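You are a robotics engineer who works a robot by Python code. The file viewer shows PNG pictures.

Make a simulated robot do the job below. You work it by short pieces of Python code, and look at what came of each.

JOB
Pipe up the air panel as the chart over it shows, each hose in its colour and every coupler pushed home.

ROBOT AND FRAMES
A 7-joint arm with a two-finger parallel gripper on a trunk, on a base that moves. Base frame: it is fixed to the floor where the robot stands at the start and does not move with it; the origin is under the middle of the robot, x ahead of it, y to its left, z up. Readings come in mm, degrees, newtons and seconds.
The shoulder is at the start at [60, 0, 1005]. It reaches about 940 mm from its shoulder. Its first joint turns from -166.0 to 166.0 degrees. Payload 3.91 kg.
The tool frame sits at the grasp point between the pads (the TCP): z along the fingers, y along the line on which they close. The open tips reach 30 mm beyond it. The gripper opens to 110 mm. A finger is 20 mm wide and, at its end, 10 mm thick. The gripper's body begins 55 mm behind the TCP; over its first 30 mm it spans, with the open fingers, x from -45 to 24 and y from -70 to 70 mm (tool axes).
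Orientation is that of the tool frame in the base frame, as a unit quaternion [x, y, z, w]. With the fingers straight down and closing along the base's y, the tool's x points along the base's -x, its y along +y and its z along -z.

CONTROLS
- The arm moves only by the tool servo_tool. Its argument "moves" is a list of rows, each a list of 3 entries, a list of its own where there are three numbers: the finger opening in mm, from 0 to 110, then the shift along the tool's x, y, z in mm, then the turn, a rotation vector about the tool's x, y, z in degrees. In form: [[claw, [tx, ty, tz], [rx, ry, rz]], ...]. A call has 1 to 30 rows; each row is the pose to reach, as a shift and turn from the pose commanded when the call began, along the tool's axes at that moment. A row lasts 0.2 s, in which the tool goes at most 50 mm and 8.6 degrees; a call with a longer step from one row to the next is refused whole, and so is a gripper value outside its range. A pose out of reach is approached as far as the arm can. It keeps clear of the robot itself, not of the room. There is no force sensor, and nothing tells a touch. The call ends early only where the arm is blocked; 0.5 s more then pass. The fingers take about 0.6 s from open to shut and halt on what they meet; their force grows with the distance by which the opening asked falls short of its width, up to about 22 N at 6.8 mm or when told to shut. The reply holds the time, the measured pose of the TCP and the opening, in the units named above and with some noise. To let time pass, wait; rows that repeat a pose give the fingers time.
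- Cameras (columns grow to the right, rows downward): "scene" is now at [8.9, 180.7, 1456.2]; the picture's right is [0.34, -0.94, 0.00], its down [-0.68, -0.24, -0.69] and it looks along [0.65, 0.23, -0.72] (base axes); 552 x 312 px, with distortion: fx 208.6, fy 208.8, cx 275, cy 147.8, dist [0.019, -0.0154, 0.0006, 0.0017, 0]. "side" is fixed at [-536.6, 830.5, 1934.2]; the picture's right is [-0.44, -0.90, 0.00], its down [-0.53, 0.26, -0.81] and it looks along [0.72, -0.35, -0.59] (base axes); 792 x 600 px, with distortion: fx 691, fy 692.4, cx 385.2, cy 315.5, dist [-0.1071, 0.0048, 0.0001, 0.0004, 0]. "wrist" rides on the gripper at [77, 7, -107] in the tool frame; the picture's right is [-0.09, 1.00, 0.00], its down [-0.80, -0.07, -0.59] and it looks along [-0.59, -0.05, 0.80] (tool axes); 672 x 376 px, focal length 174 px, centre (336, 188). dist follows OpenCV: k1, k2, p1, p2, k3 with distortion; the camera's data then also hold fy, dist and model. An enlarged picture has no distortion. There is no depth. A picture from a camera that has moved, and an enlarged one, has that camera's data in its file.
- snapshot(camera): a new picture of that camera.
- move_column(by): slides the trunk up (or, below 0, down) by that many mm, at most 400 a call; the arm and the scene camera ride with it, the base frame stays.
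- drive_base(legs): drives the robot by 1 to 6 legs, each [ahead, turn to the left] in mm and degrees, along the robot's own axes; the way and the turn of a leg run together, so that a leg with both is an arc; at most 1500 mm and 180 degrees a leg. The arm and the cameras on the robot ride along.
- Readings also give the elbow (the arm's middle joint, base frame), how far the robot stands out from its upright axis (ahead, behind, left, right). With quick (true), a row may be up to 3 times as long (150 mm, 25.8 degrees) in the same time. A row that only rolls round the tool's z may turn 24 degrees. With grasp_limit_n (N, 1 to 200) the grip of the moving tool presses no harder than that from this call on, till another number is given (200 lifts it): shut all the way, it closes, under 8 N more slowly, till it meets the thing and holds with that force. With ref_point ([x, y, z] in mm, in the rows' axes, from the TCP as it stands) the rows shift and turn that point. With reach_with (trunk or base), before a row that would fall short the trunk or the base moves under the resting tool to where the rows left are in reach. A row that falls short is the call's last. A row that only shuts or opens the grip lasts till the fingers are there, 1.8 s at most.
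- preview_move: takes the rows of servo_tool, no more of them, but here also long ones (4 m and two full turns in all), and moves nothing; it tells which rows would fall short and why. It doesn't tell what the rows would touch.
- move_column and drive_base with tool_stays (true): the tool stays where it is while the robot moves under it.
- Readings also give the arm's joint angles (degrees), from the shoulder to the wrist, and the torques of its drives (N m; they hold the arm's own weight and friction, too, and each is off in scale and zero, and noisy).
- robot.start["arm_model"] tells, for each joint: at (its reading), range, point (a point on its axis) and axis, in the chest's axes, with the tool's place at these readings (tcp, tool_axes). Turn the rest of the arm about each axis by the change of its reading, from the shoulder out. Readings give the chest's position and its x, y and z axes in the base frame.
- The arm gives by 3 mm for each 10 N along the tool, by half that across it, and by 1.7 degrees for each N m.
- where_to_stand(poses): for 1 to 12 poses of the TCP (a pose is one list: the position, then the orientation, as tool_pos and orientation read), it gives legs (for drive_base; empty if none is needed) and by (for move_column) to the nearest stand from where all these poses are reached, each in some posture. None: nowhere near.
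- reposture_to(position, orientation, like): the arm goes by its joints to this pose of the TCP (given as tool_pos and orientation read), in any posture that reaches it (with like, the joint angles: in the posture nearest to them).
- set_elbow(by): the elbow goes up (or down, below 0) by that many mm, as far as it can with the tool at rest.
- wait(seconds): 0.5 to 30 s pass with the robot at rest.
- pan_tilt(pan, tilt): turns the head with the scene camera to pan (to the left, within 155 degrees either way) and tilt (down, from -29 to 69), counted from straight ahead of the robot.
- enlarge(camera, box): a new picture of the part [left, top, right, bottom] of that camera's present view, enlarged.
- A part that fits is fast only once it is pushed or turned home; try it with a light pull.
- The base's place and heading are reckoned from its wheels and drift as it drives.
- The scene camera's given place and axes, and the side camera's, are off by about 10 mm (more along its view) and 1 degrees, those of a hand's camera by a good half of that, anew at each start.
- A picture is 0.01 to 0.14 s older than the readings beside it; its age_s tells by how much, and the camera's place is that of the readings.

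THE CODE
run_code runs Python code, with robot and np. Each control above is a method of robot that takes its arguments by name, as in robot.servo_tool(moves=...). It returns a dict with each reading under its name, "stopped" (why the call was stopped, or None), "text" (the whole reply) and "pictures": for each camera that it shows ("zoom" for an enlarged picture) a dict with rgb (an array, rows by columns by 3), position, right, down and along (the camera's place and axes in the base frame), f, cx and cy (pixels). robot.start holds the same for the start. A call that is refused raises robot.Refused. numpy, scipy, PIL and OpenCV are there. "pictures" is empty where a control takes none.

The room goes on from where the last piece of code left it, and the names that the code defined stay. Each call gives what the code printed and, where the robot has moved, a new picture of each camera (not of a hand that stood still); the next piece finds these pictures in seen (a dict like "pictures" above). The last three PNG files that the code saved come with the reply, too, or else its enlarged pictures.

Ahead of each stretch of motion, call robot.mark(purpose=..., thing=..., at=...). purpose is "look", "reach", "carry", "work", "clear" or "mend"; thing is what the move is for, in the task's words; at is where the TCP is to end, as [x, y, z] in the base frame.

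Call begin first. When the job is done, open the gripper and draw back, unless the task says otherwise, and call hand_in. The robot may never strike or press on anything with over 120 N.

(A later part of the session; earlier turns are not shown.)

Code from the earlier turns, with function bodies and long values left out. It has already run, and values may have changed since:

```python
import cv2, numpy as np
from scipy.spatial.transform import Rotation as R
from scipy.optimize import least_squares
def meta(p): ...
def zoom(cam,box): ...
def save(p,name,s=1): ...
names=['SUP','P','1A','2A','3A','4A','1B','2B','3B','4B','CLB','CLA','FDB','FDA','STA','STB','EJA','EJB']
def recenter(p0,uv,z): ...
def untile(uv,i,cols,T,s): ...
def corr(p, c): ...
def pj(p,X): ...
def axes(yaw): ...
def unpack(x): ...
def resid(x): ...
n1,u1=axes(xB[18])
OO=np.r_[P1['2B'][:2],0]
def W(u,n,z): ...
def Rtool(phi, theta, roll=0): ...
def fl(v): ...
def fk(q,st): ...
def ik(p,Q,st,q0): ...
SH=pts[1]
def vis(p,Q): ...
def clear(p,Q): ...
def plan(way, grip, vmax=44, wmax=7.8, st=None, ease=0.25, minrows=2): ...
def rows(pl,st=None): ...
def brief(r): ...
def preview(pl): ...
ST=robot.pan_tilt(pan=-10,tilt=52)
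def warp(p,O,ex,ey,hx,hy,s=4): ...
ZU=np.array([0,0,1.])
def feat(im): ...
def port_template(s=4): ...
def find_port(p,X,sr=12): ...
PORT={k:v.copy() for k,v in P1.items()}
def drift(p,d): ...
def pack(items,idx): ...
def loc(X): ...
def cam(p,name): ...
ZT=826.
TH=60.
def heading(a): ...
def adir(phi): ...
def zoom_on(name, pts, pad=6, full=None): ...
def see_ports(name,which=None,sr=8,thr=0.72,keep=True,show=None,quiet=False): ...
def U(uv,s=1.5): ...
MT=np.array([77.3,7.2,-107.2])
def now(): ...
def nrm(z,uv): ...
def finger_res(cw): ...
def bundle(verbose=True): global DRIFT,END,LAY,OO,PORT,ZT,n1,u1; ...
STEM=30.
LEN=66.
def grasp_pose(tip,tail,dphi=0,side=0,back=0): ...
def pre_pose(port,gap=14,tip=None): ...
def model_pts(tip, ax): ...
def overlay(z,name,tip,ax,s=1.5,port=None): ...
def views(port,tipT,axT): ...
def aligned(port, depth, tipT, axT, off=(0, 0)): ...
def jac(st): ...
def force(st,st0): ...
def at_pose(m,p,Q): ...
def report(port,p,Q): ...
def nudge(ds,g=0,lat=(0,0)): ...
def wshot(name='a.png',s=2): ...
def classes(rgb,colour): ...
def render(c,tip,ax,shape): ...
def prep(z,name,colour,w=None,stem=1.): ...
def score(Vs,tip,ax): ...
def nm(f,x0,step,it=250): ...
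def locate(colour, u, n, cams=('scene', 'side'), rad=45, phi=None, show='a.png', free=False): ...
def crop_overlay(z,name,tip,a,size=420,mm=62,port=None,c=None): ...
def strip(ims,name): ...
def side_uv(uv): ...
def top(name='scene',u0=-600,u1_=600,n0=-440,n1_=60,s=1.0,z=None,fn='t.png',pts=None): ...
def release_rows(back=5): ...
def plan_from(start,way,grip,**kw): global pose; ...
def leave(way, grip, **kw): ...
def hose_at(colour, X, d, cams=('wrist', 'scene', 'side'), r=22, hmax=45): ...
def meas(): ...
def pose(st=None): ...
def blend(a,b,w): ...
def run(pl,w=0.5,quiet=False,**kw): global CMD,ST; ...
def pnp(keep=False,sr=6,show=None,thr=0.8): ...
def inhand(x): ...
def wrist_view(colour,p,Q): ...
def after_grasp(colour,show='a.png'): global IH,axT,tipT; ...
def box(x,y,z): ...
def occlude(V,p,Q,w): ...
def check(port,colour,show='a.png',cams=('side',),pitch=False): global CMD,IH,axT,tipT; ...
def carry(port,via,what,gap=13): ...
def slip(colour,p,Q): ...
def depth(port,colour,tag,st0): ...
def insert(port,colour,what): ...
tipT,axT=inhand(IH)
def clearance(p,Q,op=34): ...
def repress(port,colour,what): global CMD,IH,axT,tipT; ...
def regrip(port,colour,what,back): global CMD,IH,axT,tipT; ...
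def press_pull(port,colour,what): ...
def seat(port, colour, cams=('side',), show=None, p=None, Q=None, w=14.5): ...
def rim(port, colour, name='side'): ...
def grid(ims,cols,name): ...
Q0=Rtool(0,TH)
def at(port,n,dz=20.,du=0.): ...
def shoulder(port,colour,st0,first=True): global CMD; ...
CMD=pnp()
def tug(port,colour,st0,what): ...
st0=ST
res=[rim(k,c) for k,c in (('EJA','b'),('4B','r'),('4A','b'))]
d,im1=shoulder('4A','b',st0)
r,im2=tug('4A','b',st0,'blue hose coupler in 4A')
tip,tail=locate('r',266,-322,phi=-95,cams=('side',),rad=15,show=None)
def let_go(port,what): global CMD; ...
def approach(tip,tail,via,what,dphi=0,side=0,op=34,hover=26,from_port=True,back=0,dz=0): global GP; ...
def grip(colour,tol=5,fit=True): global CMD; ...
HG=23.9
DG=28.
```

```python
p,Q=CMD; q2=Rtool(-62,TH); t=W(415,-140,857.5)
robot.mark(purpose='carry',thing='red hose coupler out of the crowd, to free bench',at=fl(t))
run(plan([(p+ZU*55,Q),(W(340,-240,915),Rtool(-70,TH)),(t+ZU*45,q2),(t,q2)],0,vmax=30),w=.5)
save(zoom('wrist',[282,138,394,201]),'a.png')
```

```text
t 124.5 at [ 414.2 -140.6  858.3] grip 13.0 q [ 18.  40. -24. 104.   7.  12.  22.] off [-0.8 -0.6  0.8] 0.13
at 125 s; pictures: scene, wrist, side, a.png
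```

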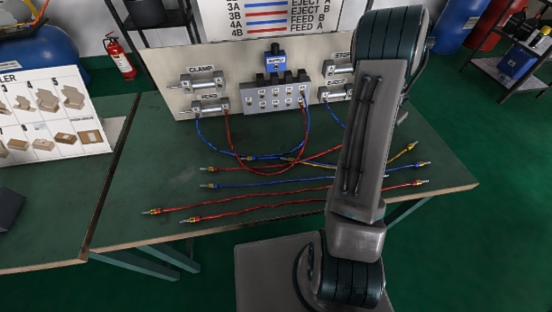

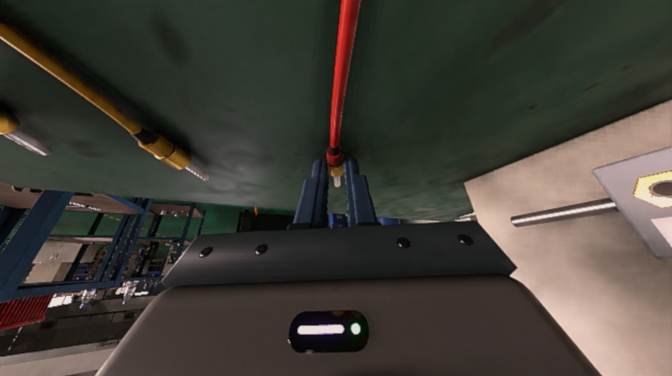

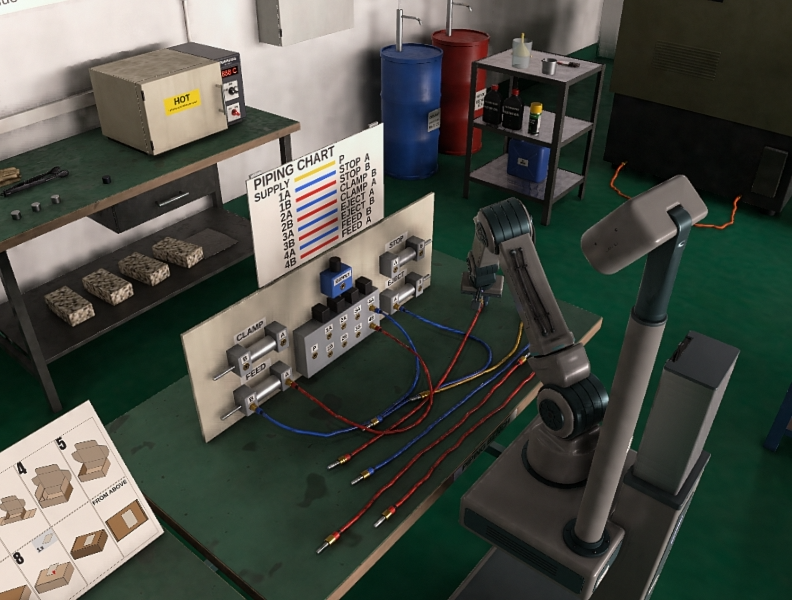

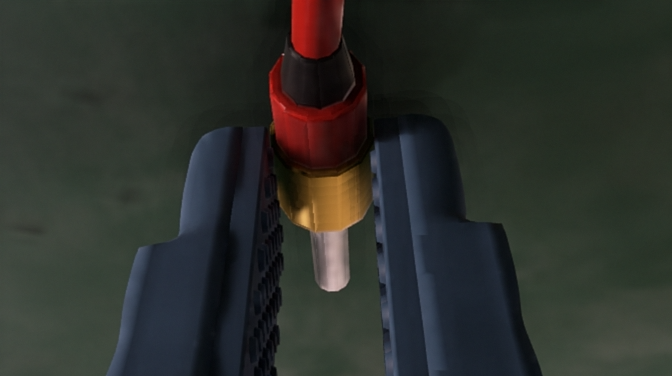

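```python
def insert(port,colour,what,cmd=33.):
    global CMD
    st0=ST; d0=(loc(CMD[0]+CMD[1].apply(tipT))-loc(PORT[port]))[1]; ims=[]
    robot.mark(purpose='work',thing=what,at=fl(at(port,-51.5)))
    run([(0,)+aligned(port,d,tipT,axT) for d in (max(d0+3,-11) if d0<-9 else d0,-6,-3,-.5,2.5,6,10)],w=0,quiet=True)
    t,ds,im=depth(port,colour,'entered',st0); ims.append(im)
    if t[1]<6.5 or ds<-2.5: strip(ims,'a.png'); print('NOT ENTERED'); return False
    run([(0,)+aligned(port,d,tipT,axT) for d in np.linspace(10,cmd,5)[1:]],w=0,quiet=True)
    t,ds,im=depth(port,colour,'pushed',st0); ims.append(im)
    if t[1]<18: strip(ims,'a.png'); print('SHORT'); return False
    p,Q=aligned(port,t[1]-ds,tipT,axT); nb=-63-(30-t[1])
    run([(24,p,Q),(24,p,Q)],w=0,quiet=True)
    assert ST['gripper_width']>20
    CMD=pnp(); p=CMD[0]; b=at(port,nb)
    run([(22,p+(b-p)*.45,Q0),(17,p+(b-p)*.9,Q0),(8,b,Q0),(7.5,b,Q0)]+[(7.5,at(port,n),Q0) for n in list(np.linspace(nb,-50,4)[1:])+[-45,-41.5]],w=0,quiet=True)
    pp=pnp(); d=loc(pp[0])-loc(PORT[port]); r,im=rim(port,colour); ims.append(im)
    print('   shoulder press: tcp',d,'force',force(ST,st0),'grip',ST['gripper_width'],'rim',round(r,2))
    if not(-52.6<d[1]<-48): strip(ims,'a.png'); print('CHECK SEAT'); return False
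    r,im=tug(port,colour,st0,what); ims.append(im); strip(ims,'a.png'); return True
def tug(port,colour,st0,what):
    robot.mark(purpose='work',thing='light pull: '+what,at=fl(at(port,-60)))
    run([(7.5,at(port,-50),Q0),(7.5,at(port,-58),Q0),(0,at(port,-58),Q0),(0,at(port,-61),Q0),(0,at(port,-62.3),Q0)],w=0,quiet=True)
    r,im=rim(port,colour); print('   tug: force',force(ST,st0),'grip',ST['gripper_width'],'rim',round(r,2)); return r,im
def wrist_view(colour,p,Q):
    z=zoom('wrist',[282,135,394,198]); V=prep(z,'wrist',colour,stem=0.); V['c']=at_pose(meta(z),p,Q); V['c']['rgb']=z['rgb']; V['S'][...,5]*=.3; return V
def after_grasp(colour,show='a.png',ds=(-6,-3,0,3)):
    global IH,tipT,axT
    p,Q=blend(CMD,meas(),.3); V=wrist_view(colour,p,Q); h=ZT+9-(p[2]-HG)
    def f(x):
        t,a=inhand([x[0],h,x[1],0,x[2]]); return -score([V],p+Q.apply(t),Q.apply(a))
    x,s_=min((nm(f,[d,0,0],[1.5,.5,1.]) for d in ds),key=lambda r:-r[1]); IH=np.array([x[0],h,x[1],0,x[2]]); tipT,axT=inhand(IH)
    print('in hand',IH,'score',round(s_)); crop_overlay(V['z'],'wrist',p+Q.apply(tipT),Q.apply(axT),400,30,c=V['c']).save(show)
after_grasp('r','b.png')
carry('EJB',[(W(350,-150,925),Rtool(-25,TH))],'red hose coupler to EJECT B')
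check('EJB','r',pitch=True)
```

```text
in hand [-3.2 -7.7 -0.3  0.  -2.6] score 122
t 127.4 at [313.4 -67.3 909. ] grip 13.0 q [ 57.  37.  31. 100.   1.  22. -39.] off [-0.7  0.6 -1.2] 0.36
pnp ['2A'] shift [-0.1 -0.3 -0.4] rms 0.01
in hand [-3.2 -7.7 -0.3  0.  -2.6] -> [-4.8 -6.9 -0.1  2.6 -2.1] score 191
tip rel EJB [ -1.39 -14.16   1.4 ] axis [-0.95 99.87  5.02]
at 127 s; pictures: scene, wrist, side, b.png, a.png
```

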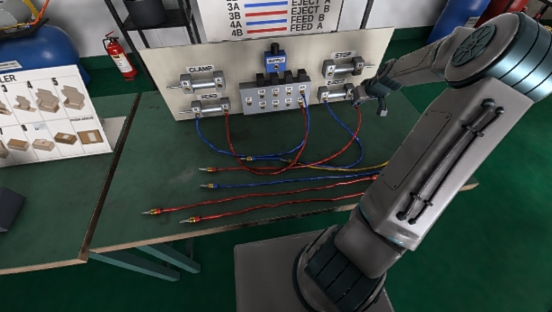

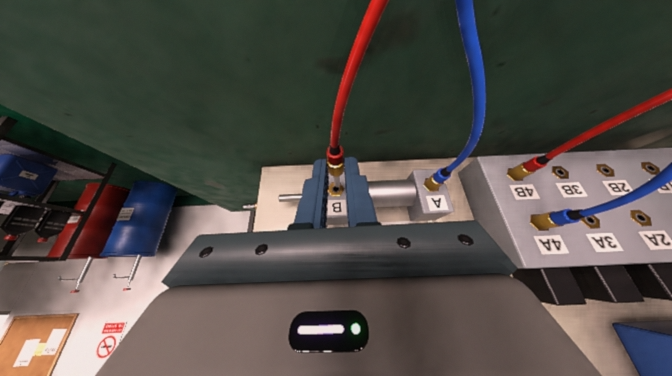

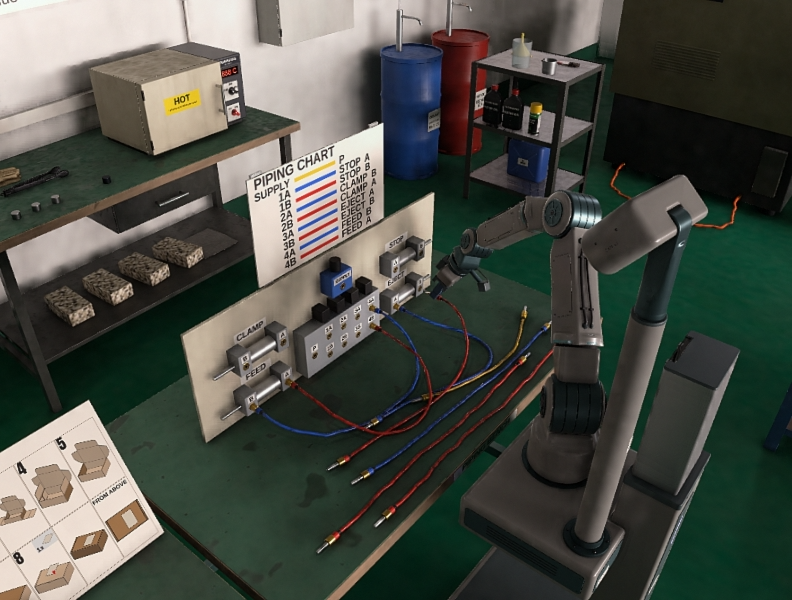

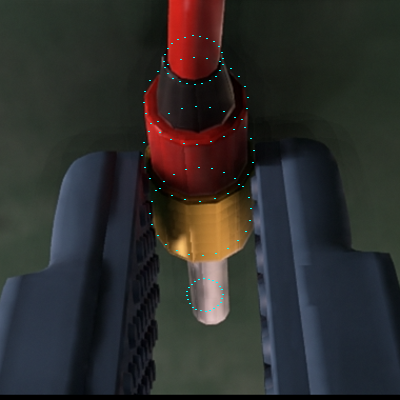

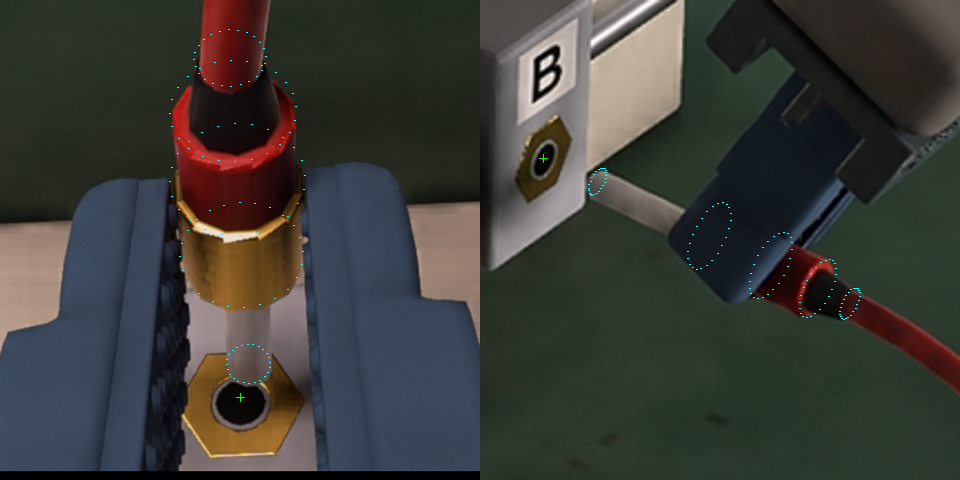

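```python
def port_template(s=4,brass=(125,98,45)):
    k=4; g=(np.arange(-11*s*k-k//2,11*s*k+k//2)+.5)/(s*k); X,Y=np.meshgrid(g,g); rr=np.hypot(X,Y)
    hexd=np.max([abs(X*np.cos(a)+Y*np.sin(a)) for a in np.radians([30,90,150])],axis=0)
    im=np.zeros(X.shape+(3,),np.float32)+[150,140,142]; im[hexd<8.6]=brass; im[rr<4.6]=[140,130,130]; im[rr<3.75]=[15,15,18]
    return feat(cv2.GaussianBlur(cv2.resize(im,None,fx=1/k,fy=1/k,interpolation=cv2.INTER_AREA),(0,0),1.3))
TPS=[port_template(4,b) for b in ((125,90,45),(75,52,25),(230,165,75))]
TARGET=[None]; PLUGGED={'4B','FDA','FDB','4A','EJA'}
def peak(c,sr):
    iy,ix=np.unravel_index(c.argmax(),c.shape); sc_=c.max()
    if not(0<iy<c.shape[0]-1 and 0<ix<c.shape[1]-1): return None,0
    dx=.5*(c[iy,ix-1]-c[iy,ix+1])/(c[iy,ix-1]-2*sc_+c[iy,ix+1]); dy=.5*(c[iy-1,ix]-c[iy+1,ix])/(c[iy-1,ix]-2*sc_+c[iy+1,ix])
    return np.array([ix+dx,iy+dy])/4-sr,sc_
def find_port(p,X,sr=12):
    im=warp(p,X,u1,-ZU,11+sr,11+sr); F=feat(im); tgt=TARGET[0] is not None and np.allclose(X,PORT[TARGET[0]])
    if tgt:   # the part above the stem and between the fingers
        out=[peak(cv2.matchTemplate(np.ascontiguousarray(F[:F.shape[0]-37,20:-20]),np.ascontiguousarray(T[:-37,20:-20]),cv2.TM_CCOEFF_NORMED),sr) for T in TPS]
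    else: out=[peak(cv2.matchTemplate(F,T,cv2.TM_CCOEFF_NORMED),sr) for T in TPS]
    d,s_=max(out,key=lambda a:a[1]); return d,s_,im
def pnp(keep=False,sr=6,show=None,thr=0.76,target=None):
    TARGET[0]=target
    obs=see_ports('wrist',which=[k for k in names if k not in PLUGGED],sr=sr,thr=thr,keep=keep,show=show,quiet=True); p0,Q0_=meas(); TARGET[0]=None
    def mk(x): return p0+x[:3],R.from_rotvec(np.radians(x[3:]))*Q0_
    def f(x):
        p,Q=mk(x); r=[]
        for _,_,k,m,uv in obs:
            c=at_pose(m,p,Q); dep=np.dot(PORT[k]-c['position'],c['along']); r+=list((pj(c,PORT[k])-uv)*dep/m['f']/.15)
        return np.r_[r,(x[:3]-(-1.1*u1-.8*n1-.7*ZU))/.8,x[3:]/.15]
    s=least_squares(f,np.zeros(6),loss='soft_l1'); p,Q=mk(s.x)
    print('pnp',[o[2] for o in obs],'shift',loc(OO+s.x[:3]),'rms',(np.sqrt(np.mean(s.fun[:-6]**2))*.15).round(2) if obs else None)
    return p,Q
def check(port,colour,show='a.png',cams=('side',),pitch=False):
    global CMD,IH,tipT,axT
    p,Q=pnp(target=port); CMD=(p,Q); Vs=[wrist_view(colour,p,Q)]; tip=p+Q.apply(tipT); ax=Q.apply(axT)
    for c in cams:
        V=prep(zoom_on(c,np.array([tip,tip-ax*66]),4),c,colour,stem=0.); V['S'][...,5]*=.3; occlude(V,p,Q,14.5); Vs.append(V)
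    I0=IH.copy()
    def f(x):
        t,a=inhand(x); return -score(Vs,p+Q.apply(t),Q.apply(a))+(((x-I0)/[2,1,.6,6 if pitch else 1.,2.5])**2).sum()*.7
    x,s_=nm(f,IH,[1,.6,.3,1,1.],300); x,s_=nm(f,x,[.6,.4,.2,.7,.7],300); IH=x; tipT,axT=inhand(x)
    print('in hand',I0,'->',x,'score',round(s_)); report(port,p,Q)
    strip([crop_overlay(V['z'],V['name'],p+Q.apply(tipT),Q.apply(axT),440,34 if V['name']=='wrist' else 50,port,V['c']) for V in Vs],show)
check('EJB','r',pitch=True,cams=('side','scene'))
```

```text
pnp ['2A', '2B', '3B', 'EJB'] shift [-0.2 -0.7 -1. ] rms 0.04
in hand [-4.8 -6.9 -0.1  2.6 -2.1] -> [-4.9 -6.7 -0.   2.8 -2. ] score 255
tip rel EJB [ -1.63 -14.84   1.2 ] axis [-1.01 99.85  5.36]
at 127 s; pictures: a.png
```

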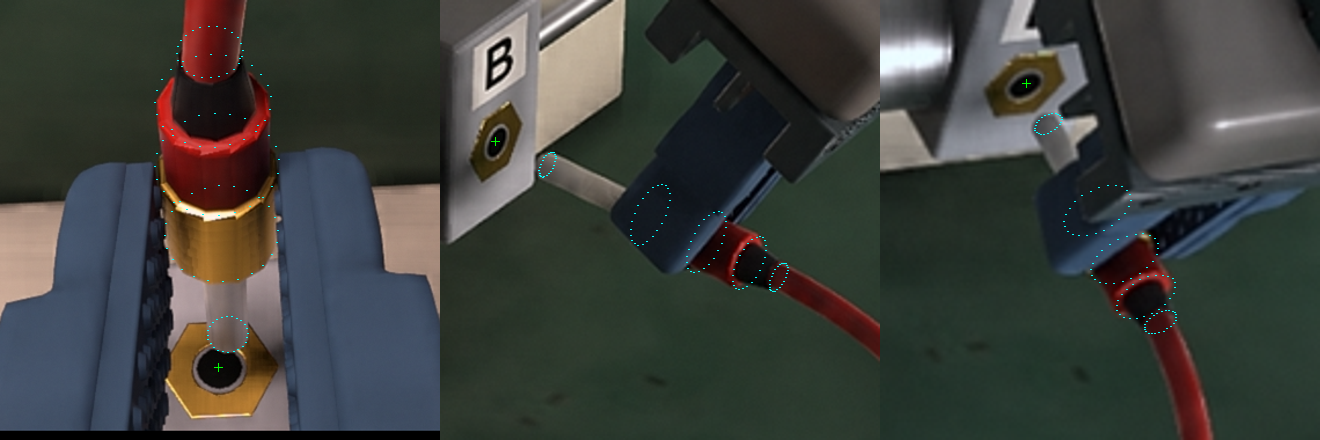

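```python
PLUGGED.add('EJB'); print(insert('EJB','r','red hose coupler into EJECT B',cmd=28))
top('scene',-450,150,-440,-100,1.6)
```

```text
pnp ['2B', '3B'] shift [-0.3 -0.3 -1.1] rms 0.05
   entered tip [1.3 9.9 0.3] slip -0.1 force [2.3 4.2 2.2]
pnp ['3B'] shift [-1.  -0.3 -0.1] rms 0.02
   pushed tip [-0.  16.9 -0.9] slip -8.0 force [ 3.2 10.6  1.9]
SHORT
False
at 130 s; pictures: scene, wrist, side, a.png, t.png
```

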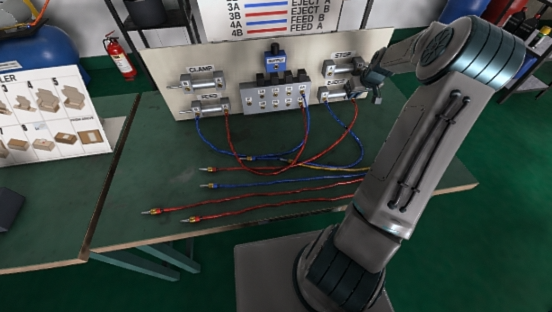

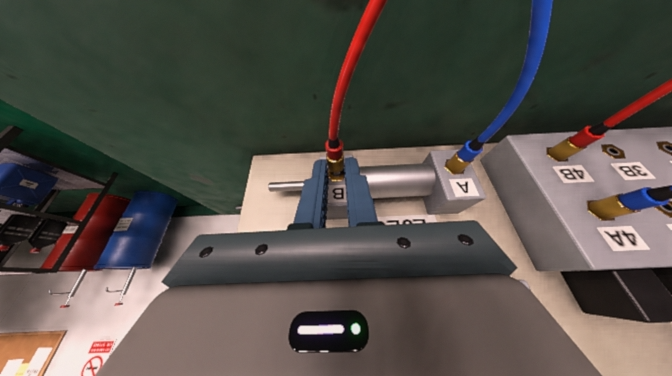

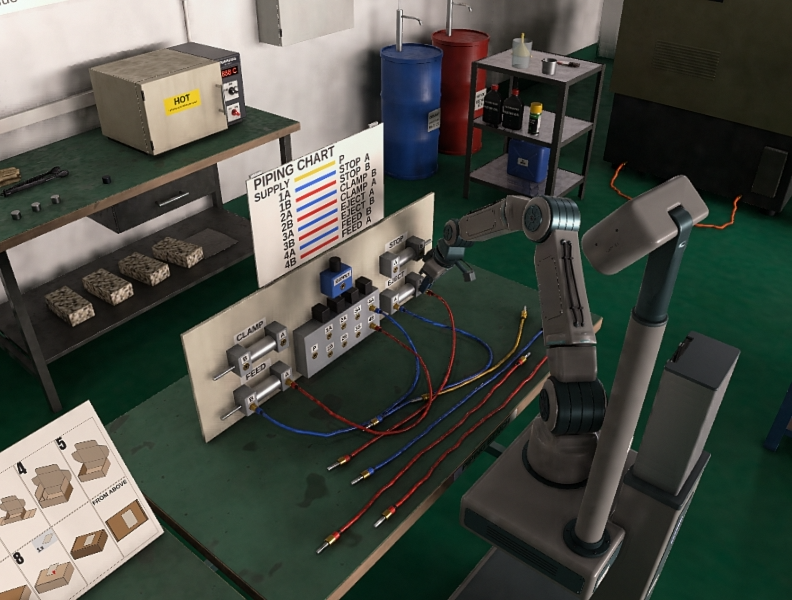

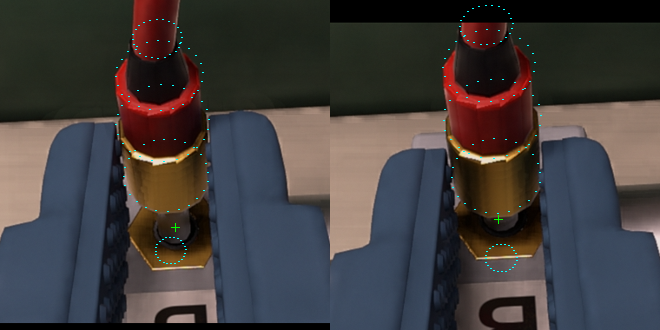

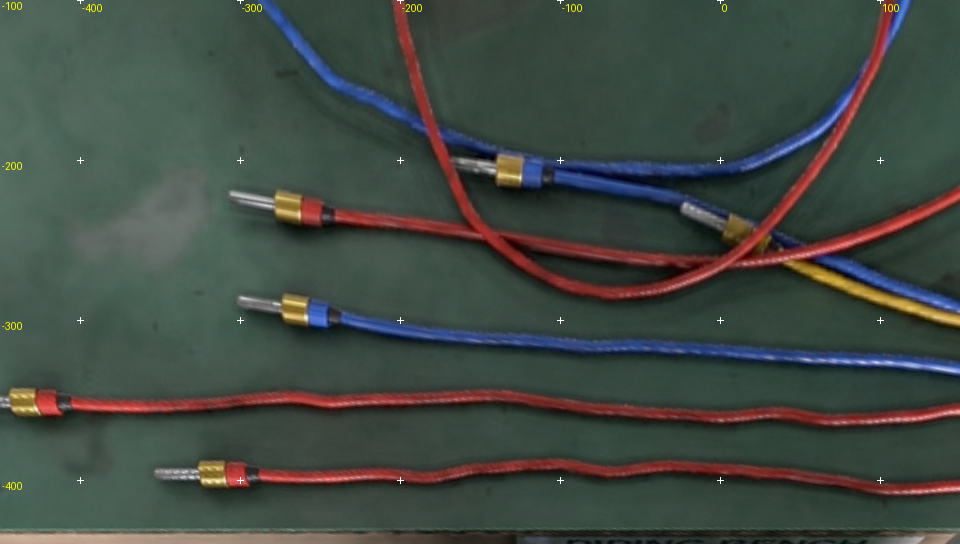

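```python
def finish(port,colour,what,dep,st0,ims,relief=2.5):
    global CMD
    p,Q=CMD; p=p-n1*relief; nb=-63-(30-dep)
    robot.mark(purpose='work',thing=what,at=fl(at(port,-51.5)))
    run([(24,p,Q),(24,p,Q)],w=0,quiet=True)
    assert ST['gripper_width']>20
    CMD=pnp(); p=CMD[0]; b=at(port,nb)
    run([(22,p+(b-p)*.45,Q0),(17,p+(b-p)*.9,Q0),(8,b,Q0),(7.5,b,Q0)]+[(7.5,at(port,n),Q0) for n in list(np.linspace(nb,-50,4 if dep>24 else 5)[1:])+[-45,-41.5]],w=0,quiet=True)
    pp=pnp(); d=loc(pp[0])-loc(PORT[port]); r,im=rim(port,colour); ims.append(im)
    print('   shoulder press: tcp',d,'force',force(ST,st0),'grip',ST['gripper_width'],'rim',round(r,2))
    if not(-52.8<d[1]<-48): strip(ims,'a.png'); print('CHECK SEAT'); return False
    r,im=tug(port,colour,st0,what); ims.append(im); strip(ims,'a.png'); return True
def insert(port,colour,what,cmd=29.):
    global CMD,ST_FREE
    st0=ST_FREE=ST; d0=(loc(CMD[0]+CMD[1].apply(tipT))-loc(PORT[port]))[1]; ims=[]; PLUGGED.add(port)
    robot.mark(purpose='work',thing=what,at=fl(at(port,-51.5)))
    run([(0,)+aligned(port,d,tipT,axT) for d in (max(d0+3,-11) if d0<-9 else d0,-6,-3,-.5,2.5,6,10)],w=0,quiet=True)
    t,ds,im=depth(port,colour,'entered',st0); ims.append(im)
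    if t[1]<6.5 or ds<-2.5: strip(ims,'a.png'); print('NOT ENTERED'); return False
    run([(0,)+aligned(port,d,tipT,axT) for d in np.linspace(10,cmd,5)[1:]],w=0,quiet=True)
    t,ds,im=depth(port,colour,'pushed',st0); ims.append(im)
    if t[1]<15: strip(ims,'a.png'); print('SHORT'); return False
    return finish(port,colour,what,t[1],st0,ims,relief=max(0,cmd-(t[1]-ds)))
stf=dict(ST); stf['joint torques']=list(np.array(ST['joint torques'])-jac(ST)@(10.6*n1+3.2*u1+1.9*ZU))
finish('EJB','r','red hose coupler into EJECT B',17,stf,[],relief=3)
```

```text
pnp ['3B'] shift [-0.8  0.  -0.5] rms 0.01
pnp ['3B'] shift [-0.8 -0.4 -0.9] rms 0.01
   shoulder press: tcp [ -0.5 -51.1  20.8] force [ 3.7 24.4  0.3] grip 9.1 rim 16.74
   tug: force [-0.8 -4.1  0.6] grip 5.7 rim 16.36
at 136 s; pictures: scene, wrist, side, a.png
```

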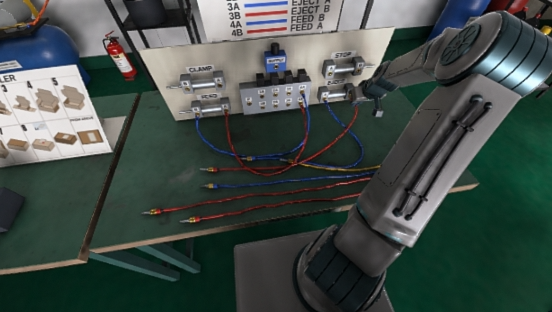

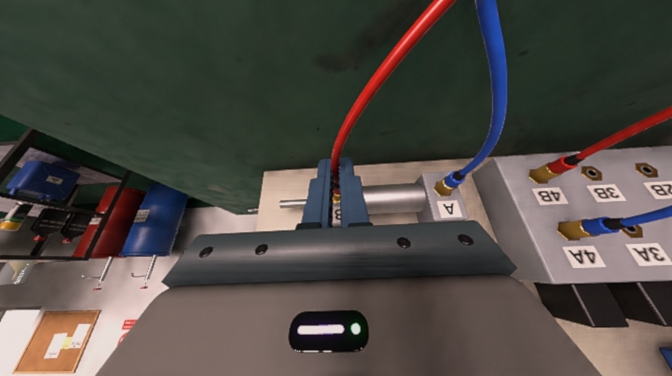

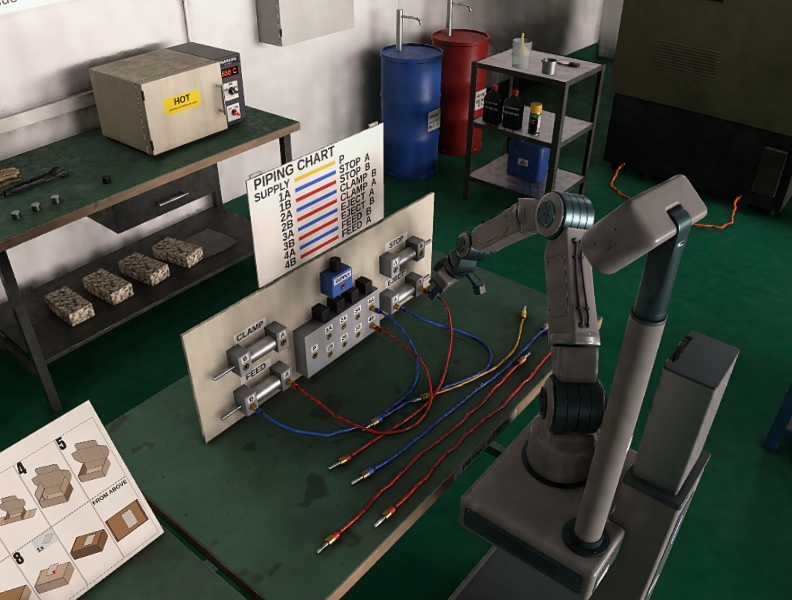

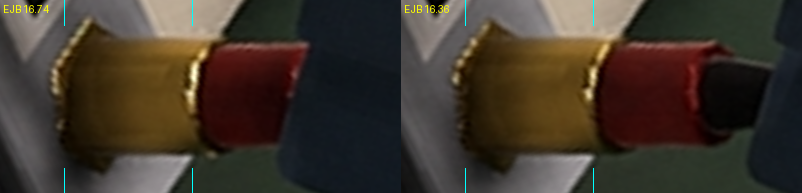

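```python
def tug(port,colour,st0,what):
    robot.mark(purpose='work',thing='light pull: '+what,at=fl(at(port,-60)))
    run([(7.5,at(port,-50),Q0),(7.5,at(port,-58),Q0),(0,at(port,-58),Q0),(0,at(port,-61),Q0),(0,at(port,-63),Q0)],w=0,quiet=True)
    r,im=rim(port,colour); print('   tug: force',force(ST,st0),'grip',ST['gripper_width'],'rim',round(r,2)); return r,im
tip,tail=locate('r',-270,-229,phi=82,rad=15,show=None)
let_go('EJB','red hose coupler in EJECT B')
approach(tip,tail,[(W(150,-170,1030),Rtool(20,TH)),(W(-180,-230,1000),Rtool(70,TH))],'red hose, left coupler (for 3B)')
grip('r')
```

```text
coupler r sleeve u,n,phi [-264.6 -231.8   78.6] score per view 295
t 141.7 at [-245.2 -235.4  878.7] grip 33.4 q [ 15.  31.  49. 129.   4.  11. -57.] off [-0.2  0.4  2.4] 0.25
coupler r sleeve u,n,phi [-265.2 -229.6   81.6] score per view 213
   fixed cameras minus wrist [ 0.6 -2.   0. ]
t 143.0 at [-244.5 -233.8  851.3] grip 13.8 q [ 12.  34.  46. 129.   3.   7. -58.] off [0.5 1.9 1. ] 0.16
in hand [-1.4 -0.5 -0.2  0.   0.6] score 114
at 143 s; pictures: scene, wrist, side, b.png, a.png
```

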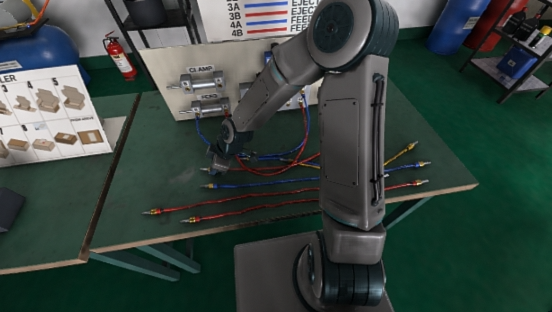

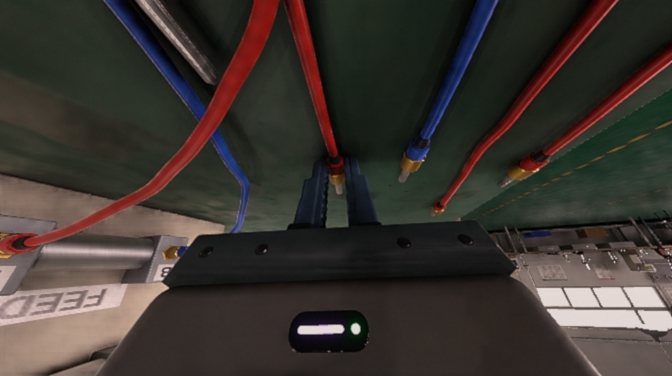

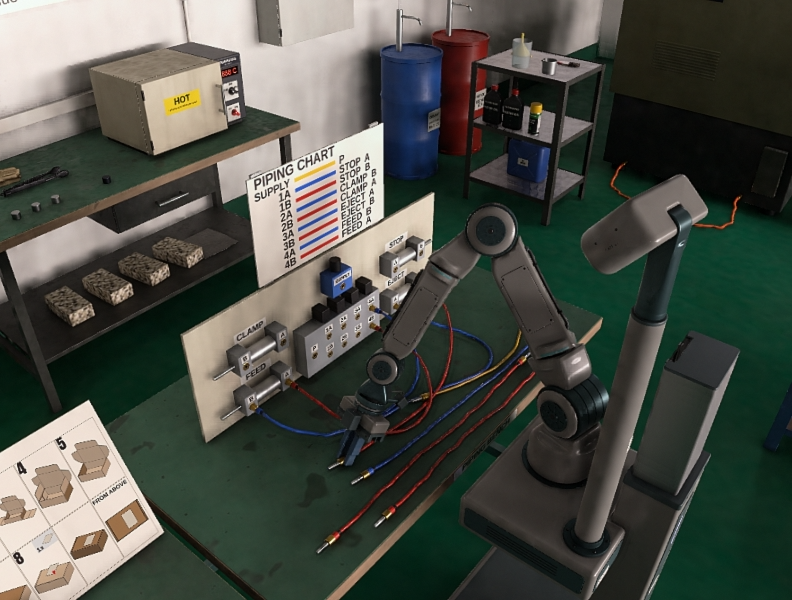

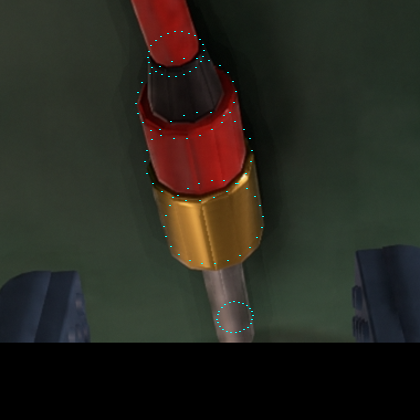

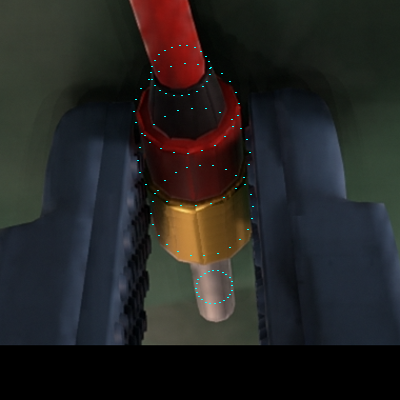

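```python
def after_grasp(colour,show='a.png',ds=(-6,-3,0,3),h=None):
    global IH,tipT,axT
    p,Q=blend(CMD,meas(),.3); z=zoom('wrist',[282,138,394,201]); V=prep(z,'wrist',colour,stem=1.); V['c']=dict(at_pose(meta(z),p,Q),rgb=z['rgb']); V['S'][...,5]*=.3
    L=cv2.GaussianBlur(z['rgb'],(0,0),1).astype(np.float32); V['S'][...,1]=1.5*(1/(1+np.exp(-np.clip((L[...,0]-L[...,1]-3)/2.5,-20,20)))*(L[...,0]>50)-.45)
    h0=ZT+9-(p[2]-HG) if h is None else h
    def f(x):
        t,a=inhand(x); return -score([V],p+Q.apply(t),Q.apply(a))+((x[1]-h0)/.6)**2+(x[3]/6)**2
    x,s_=max((nm(f,[d,h0,0,0,0],[1.5,.4,.5,2,1.],400) for d in ds),key=lambda r:r[1]); IH=x; tipT,axT=inhand(IH)
    print('in hand',IH,'score',round(s_)); crop_overlay(V['z'],'wrist',p+Q.apply(tipT),Q.apply(axT),400,30,c=V['c']).save(show)
after_grasp('r','b.png')
p,Q=CMD; pp,pQ=aligned('3B',-13,tipT,axT)
pl=plan([(p+ZU*35-n1*15,Q),(W(-200,-365,895),Rtool(104,TH)),(W(-90,-340,975),Rtool(75,TH)),(W(35,-215,965),Rtool(15,TH)),(pp-n1*45+ZU*4,pQ),(pp,pQ)],0,vmax=40)
preview(pl)
```

```text
in hand [ 1.2 -1.4 -0.2  4.2  0.8] score 166
21 rows: would fall short: row 7, 8, 9, 10 (row 7: joint 4 at its end (1 is at the shoulder); short by 34.0 mm and 8.0 degrees; another posture of the arm reaches the last pose; with reach_with the robot looks for a place from which the rows are in reach)
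at 143 s; pictures: scene, wrist, side, b.png
```

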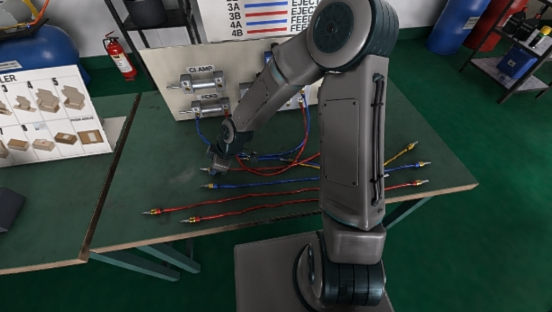

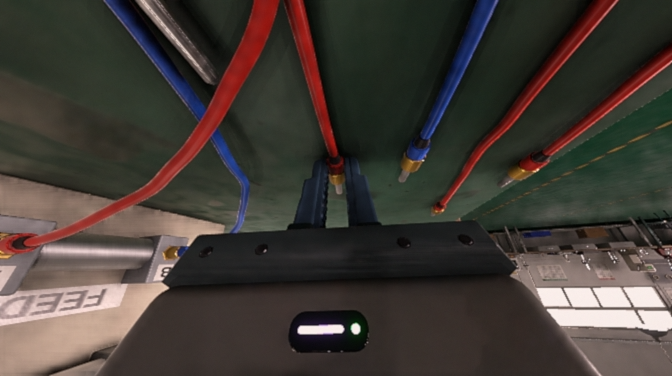

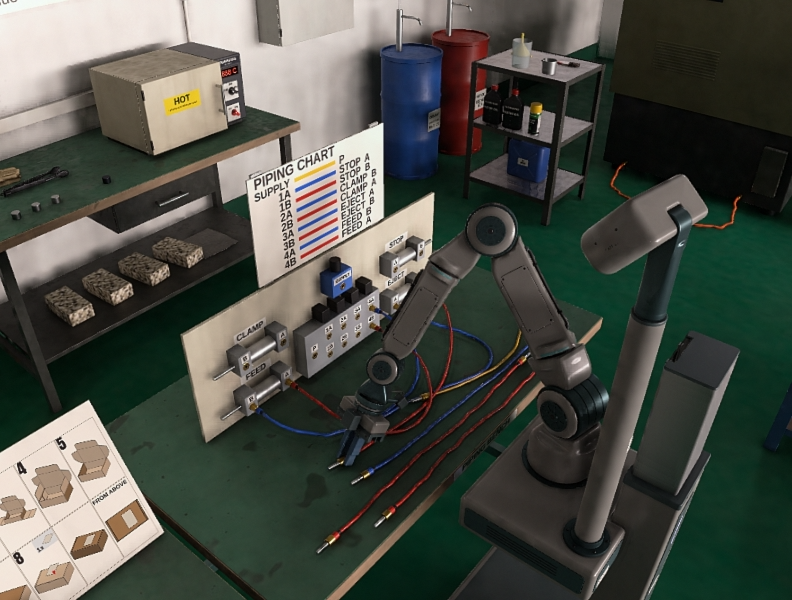

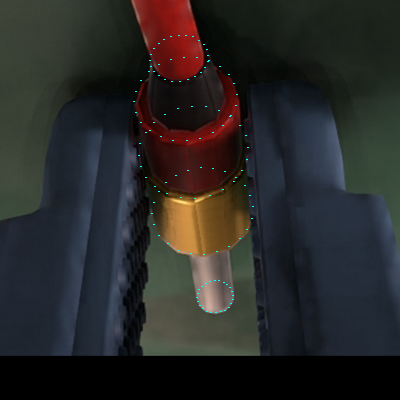

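```python
def ok(pl):
    r=robot.preview_move(moves=rows(pl if len(pl)<=30 else [pl[int(i)] for i in np.linspace(0,len(pl)-1,30)])); c=min((clearance(p,Q,g) for g,p,Q in pl),key=lambda a:a[1])
    print(len(pl),'rows:',r['text'],'| clearance',c,'| wrist from shoulder',[int(f(np.linalg.norm(p+Q.apply([0,0,-205])-SH) for g,p,Q in pl)) for f in (min,max)]); return 'every row is in reach' in r['text'] and c[1]>8
p,Q=CMD
pl=plan([(p+ZU*35-n1*15,Q),(W(-205,-362,900),Rtool(106,76)),(W(-100,-325,1010),Rtool(78,76)),(W(35,-205,985),Rtool(15,68)),(pp-n1*45+ZU*4,pQ),(pp,pQ)],0,vmax=40)
if ok(pl):
    robot.mark(purpose='carry',thing='red hose coupler to 3B',at=fl(pp)); run(pl); check('3B','r',pitch=True)
```

```text
22 rows: every row is in reach | clearance ('valve', 48.1) | wrist from shoulder [320, 446]
t 148.1 at [ 51.1 -68.2 895.9] grip 13.8 q [ 20.  27.  20. 117. -30.  14.  24.] off [-0.7  2.1 -0.9] 0.29
pnp ['P', '1B', '2B', '3B', 'STB'] shift [-0.5 -1.  -1.5] rms 0.05
in hand [ 1.2 -1.4 -0.2  4.2  0.8] -> [-0.9 -0.7 -0.1  4.1  2.3] score 149
tip rel 3B [ -2.83 -13.98  -1.53] axis [-3.1  99.95 -0.15]
at 148 s; pictures: scene, wrist, side, a.png
```

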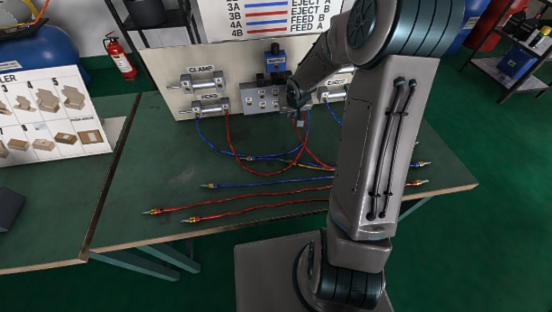

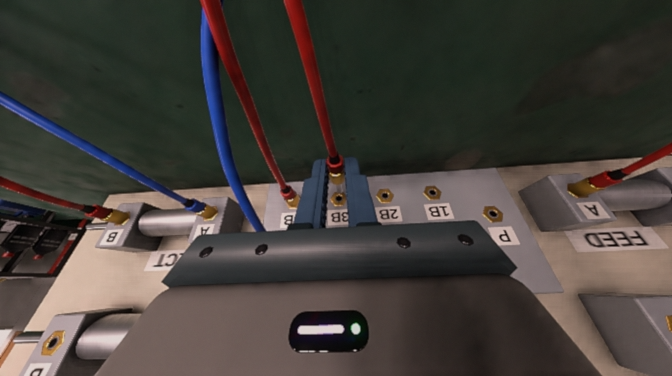

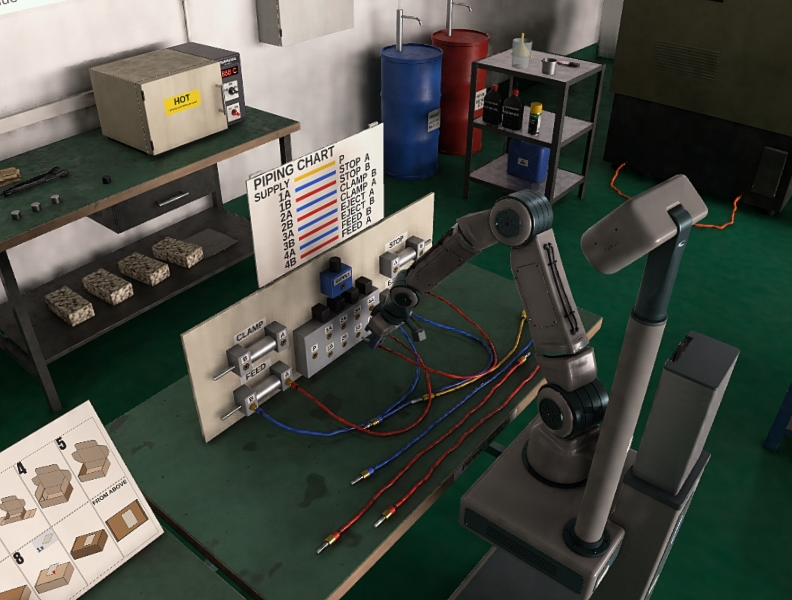

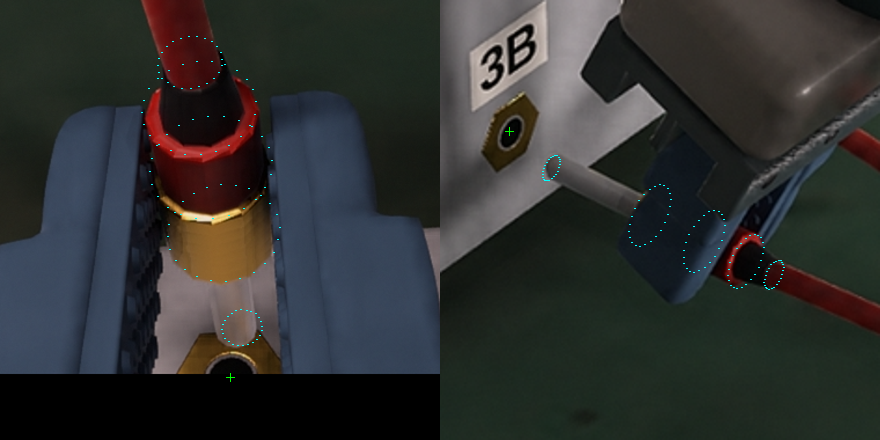

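```python
IH[4]-=0.5; tipT,axT=inhand(IH)
print(insert('3B','r','red hose coupler into 3B'))
top('side',-450,450,-440,-80,1.4)
```

```text
pnp ['P', '1B', '2B', 'STB'] shift [-1.3 -1.6 -0.4] rms 0.04
   entered tip [-0.6  9.8  0.7] slip 0.7 force [2.6 3.7 0.3]
pnp ['P', '1B', '2B'] shift [-1.8  0.1 -0.7] rms 0.04
   pushed tip [-0.5 18.4 -0.8] slip -4.9 force [ 2.2 15.   2.9]
pnp ['P', '1B', '2B'] shift [-0.9 -0.8 -1. ] rms 0.04
pnp ['P', '1B', '2B', 'STB'] shift [-0.4  0.   0.4] rms 0.04
   shoulder press: tcp [  0.4 -51.1  19.8] force [ 1.4 22.4  0. ] grip 9.5 rim 17.11
   tug: force [ 0.9 -6.7 -2. ] grip 5.5 rim 16.91
True
at 157 s; pictures: scene, wrist, side, a.png, t.png
```

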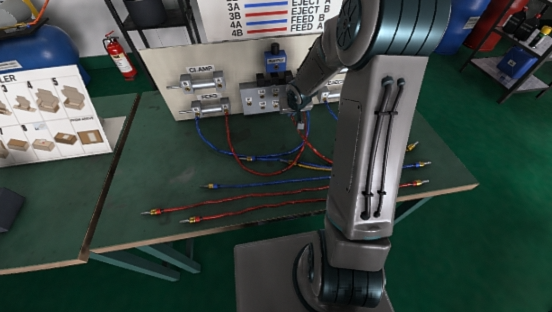

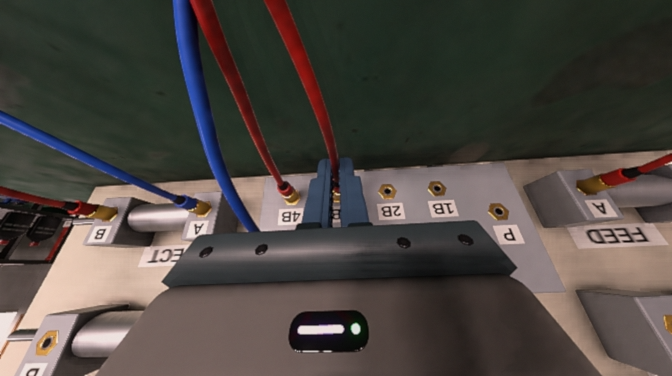

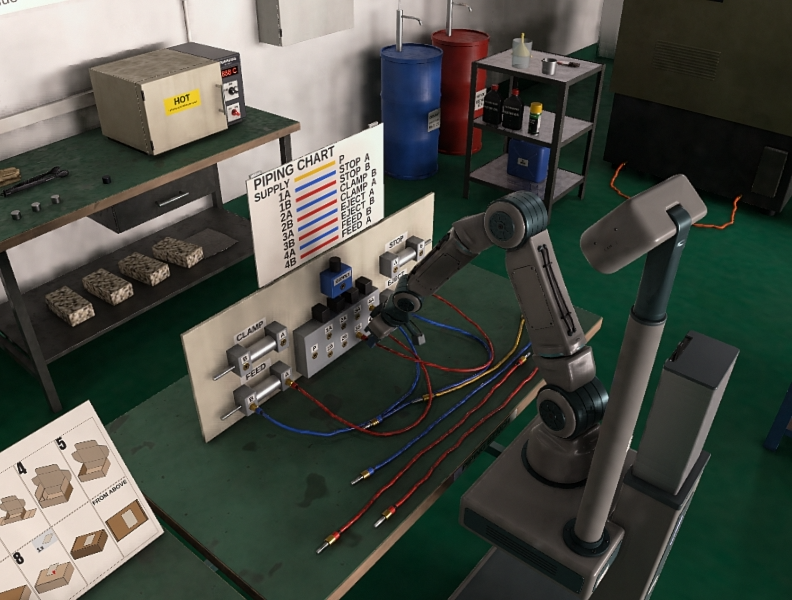

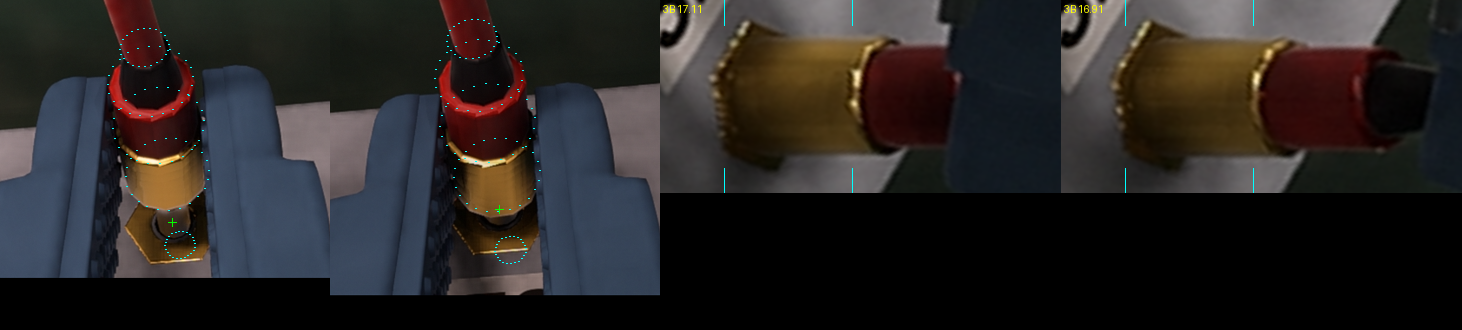

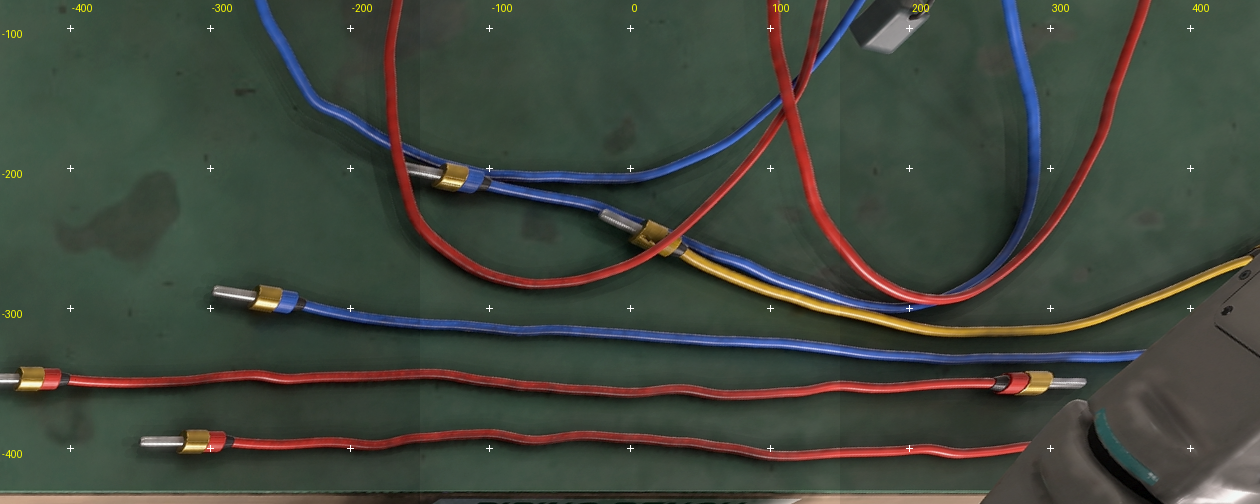

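```python
tip,tail=locate('b',-128,-207,phi=82,rad=12,show='c.png',free=True)
P=hose_at('b',W(-200,-170,0),60,cams=('wrist','scene','side'),r=15,hmax=30)
```

```text
coupler b sleeve u,n,phi [-130.9 -208.4   78.5    0.     0. ] score per view 253
[-207.5 -183.   842.9] 1.63 [0.0, 0.97, 0.75]
at 157 s; pictures: c.png
```

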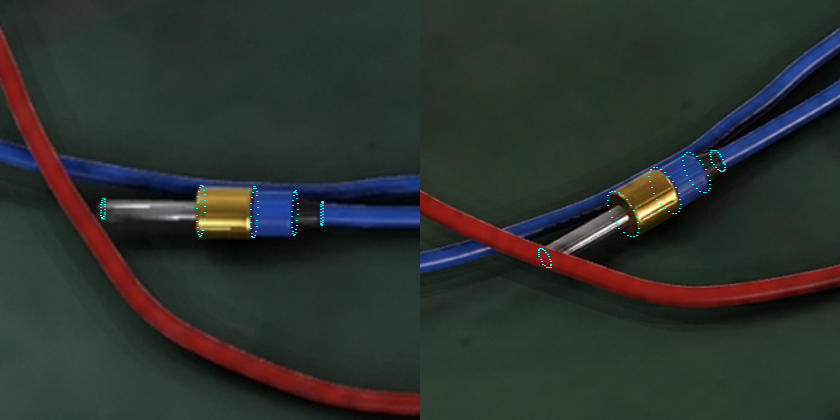

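```python
let_go('3B','red hose coupler in 3B')
approach(tip,tail,[(W(-20,-170,1000),Rtool(45,TH))],'blue hose, left coupler (for 3A)',op=24,back=-5,dz=5.0,hover=22)
grip('b')
```

```text
t 160.8 at [-116.5 -211.6  878.2] grip 25.1 q [ 50.  42.  68. 131. -31.  21. -42.] off [-0.3 -0.2  0.9] 0.22
coupler b sleeve u,n,phi [-131.1 -206.6   79.7] score per view 197
   fixed cameras minus wrist [ 0.3 -1.7  0. ]
t 162.0 at [-116.4 -208.9  856.2] grip 13.7 q [ 47.  44.  64. 131. -33.  19. -42.] off [-0.2  2.5  0.9] 0.34
in hand [11.3 -6.2 -0.7 10.4  0.2] score 175
at 162 s; pictures: scene, wrist, side, b.png, a.png
```

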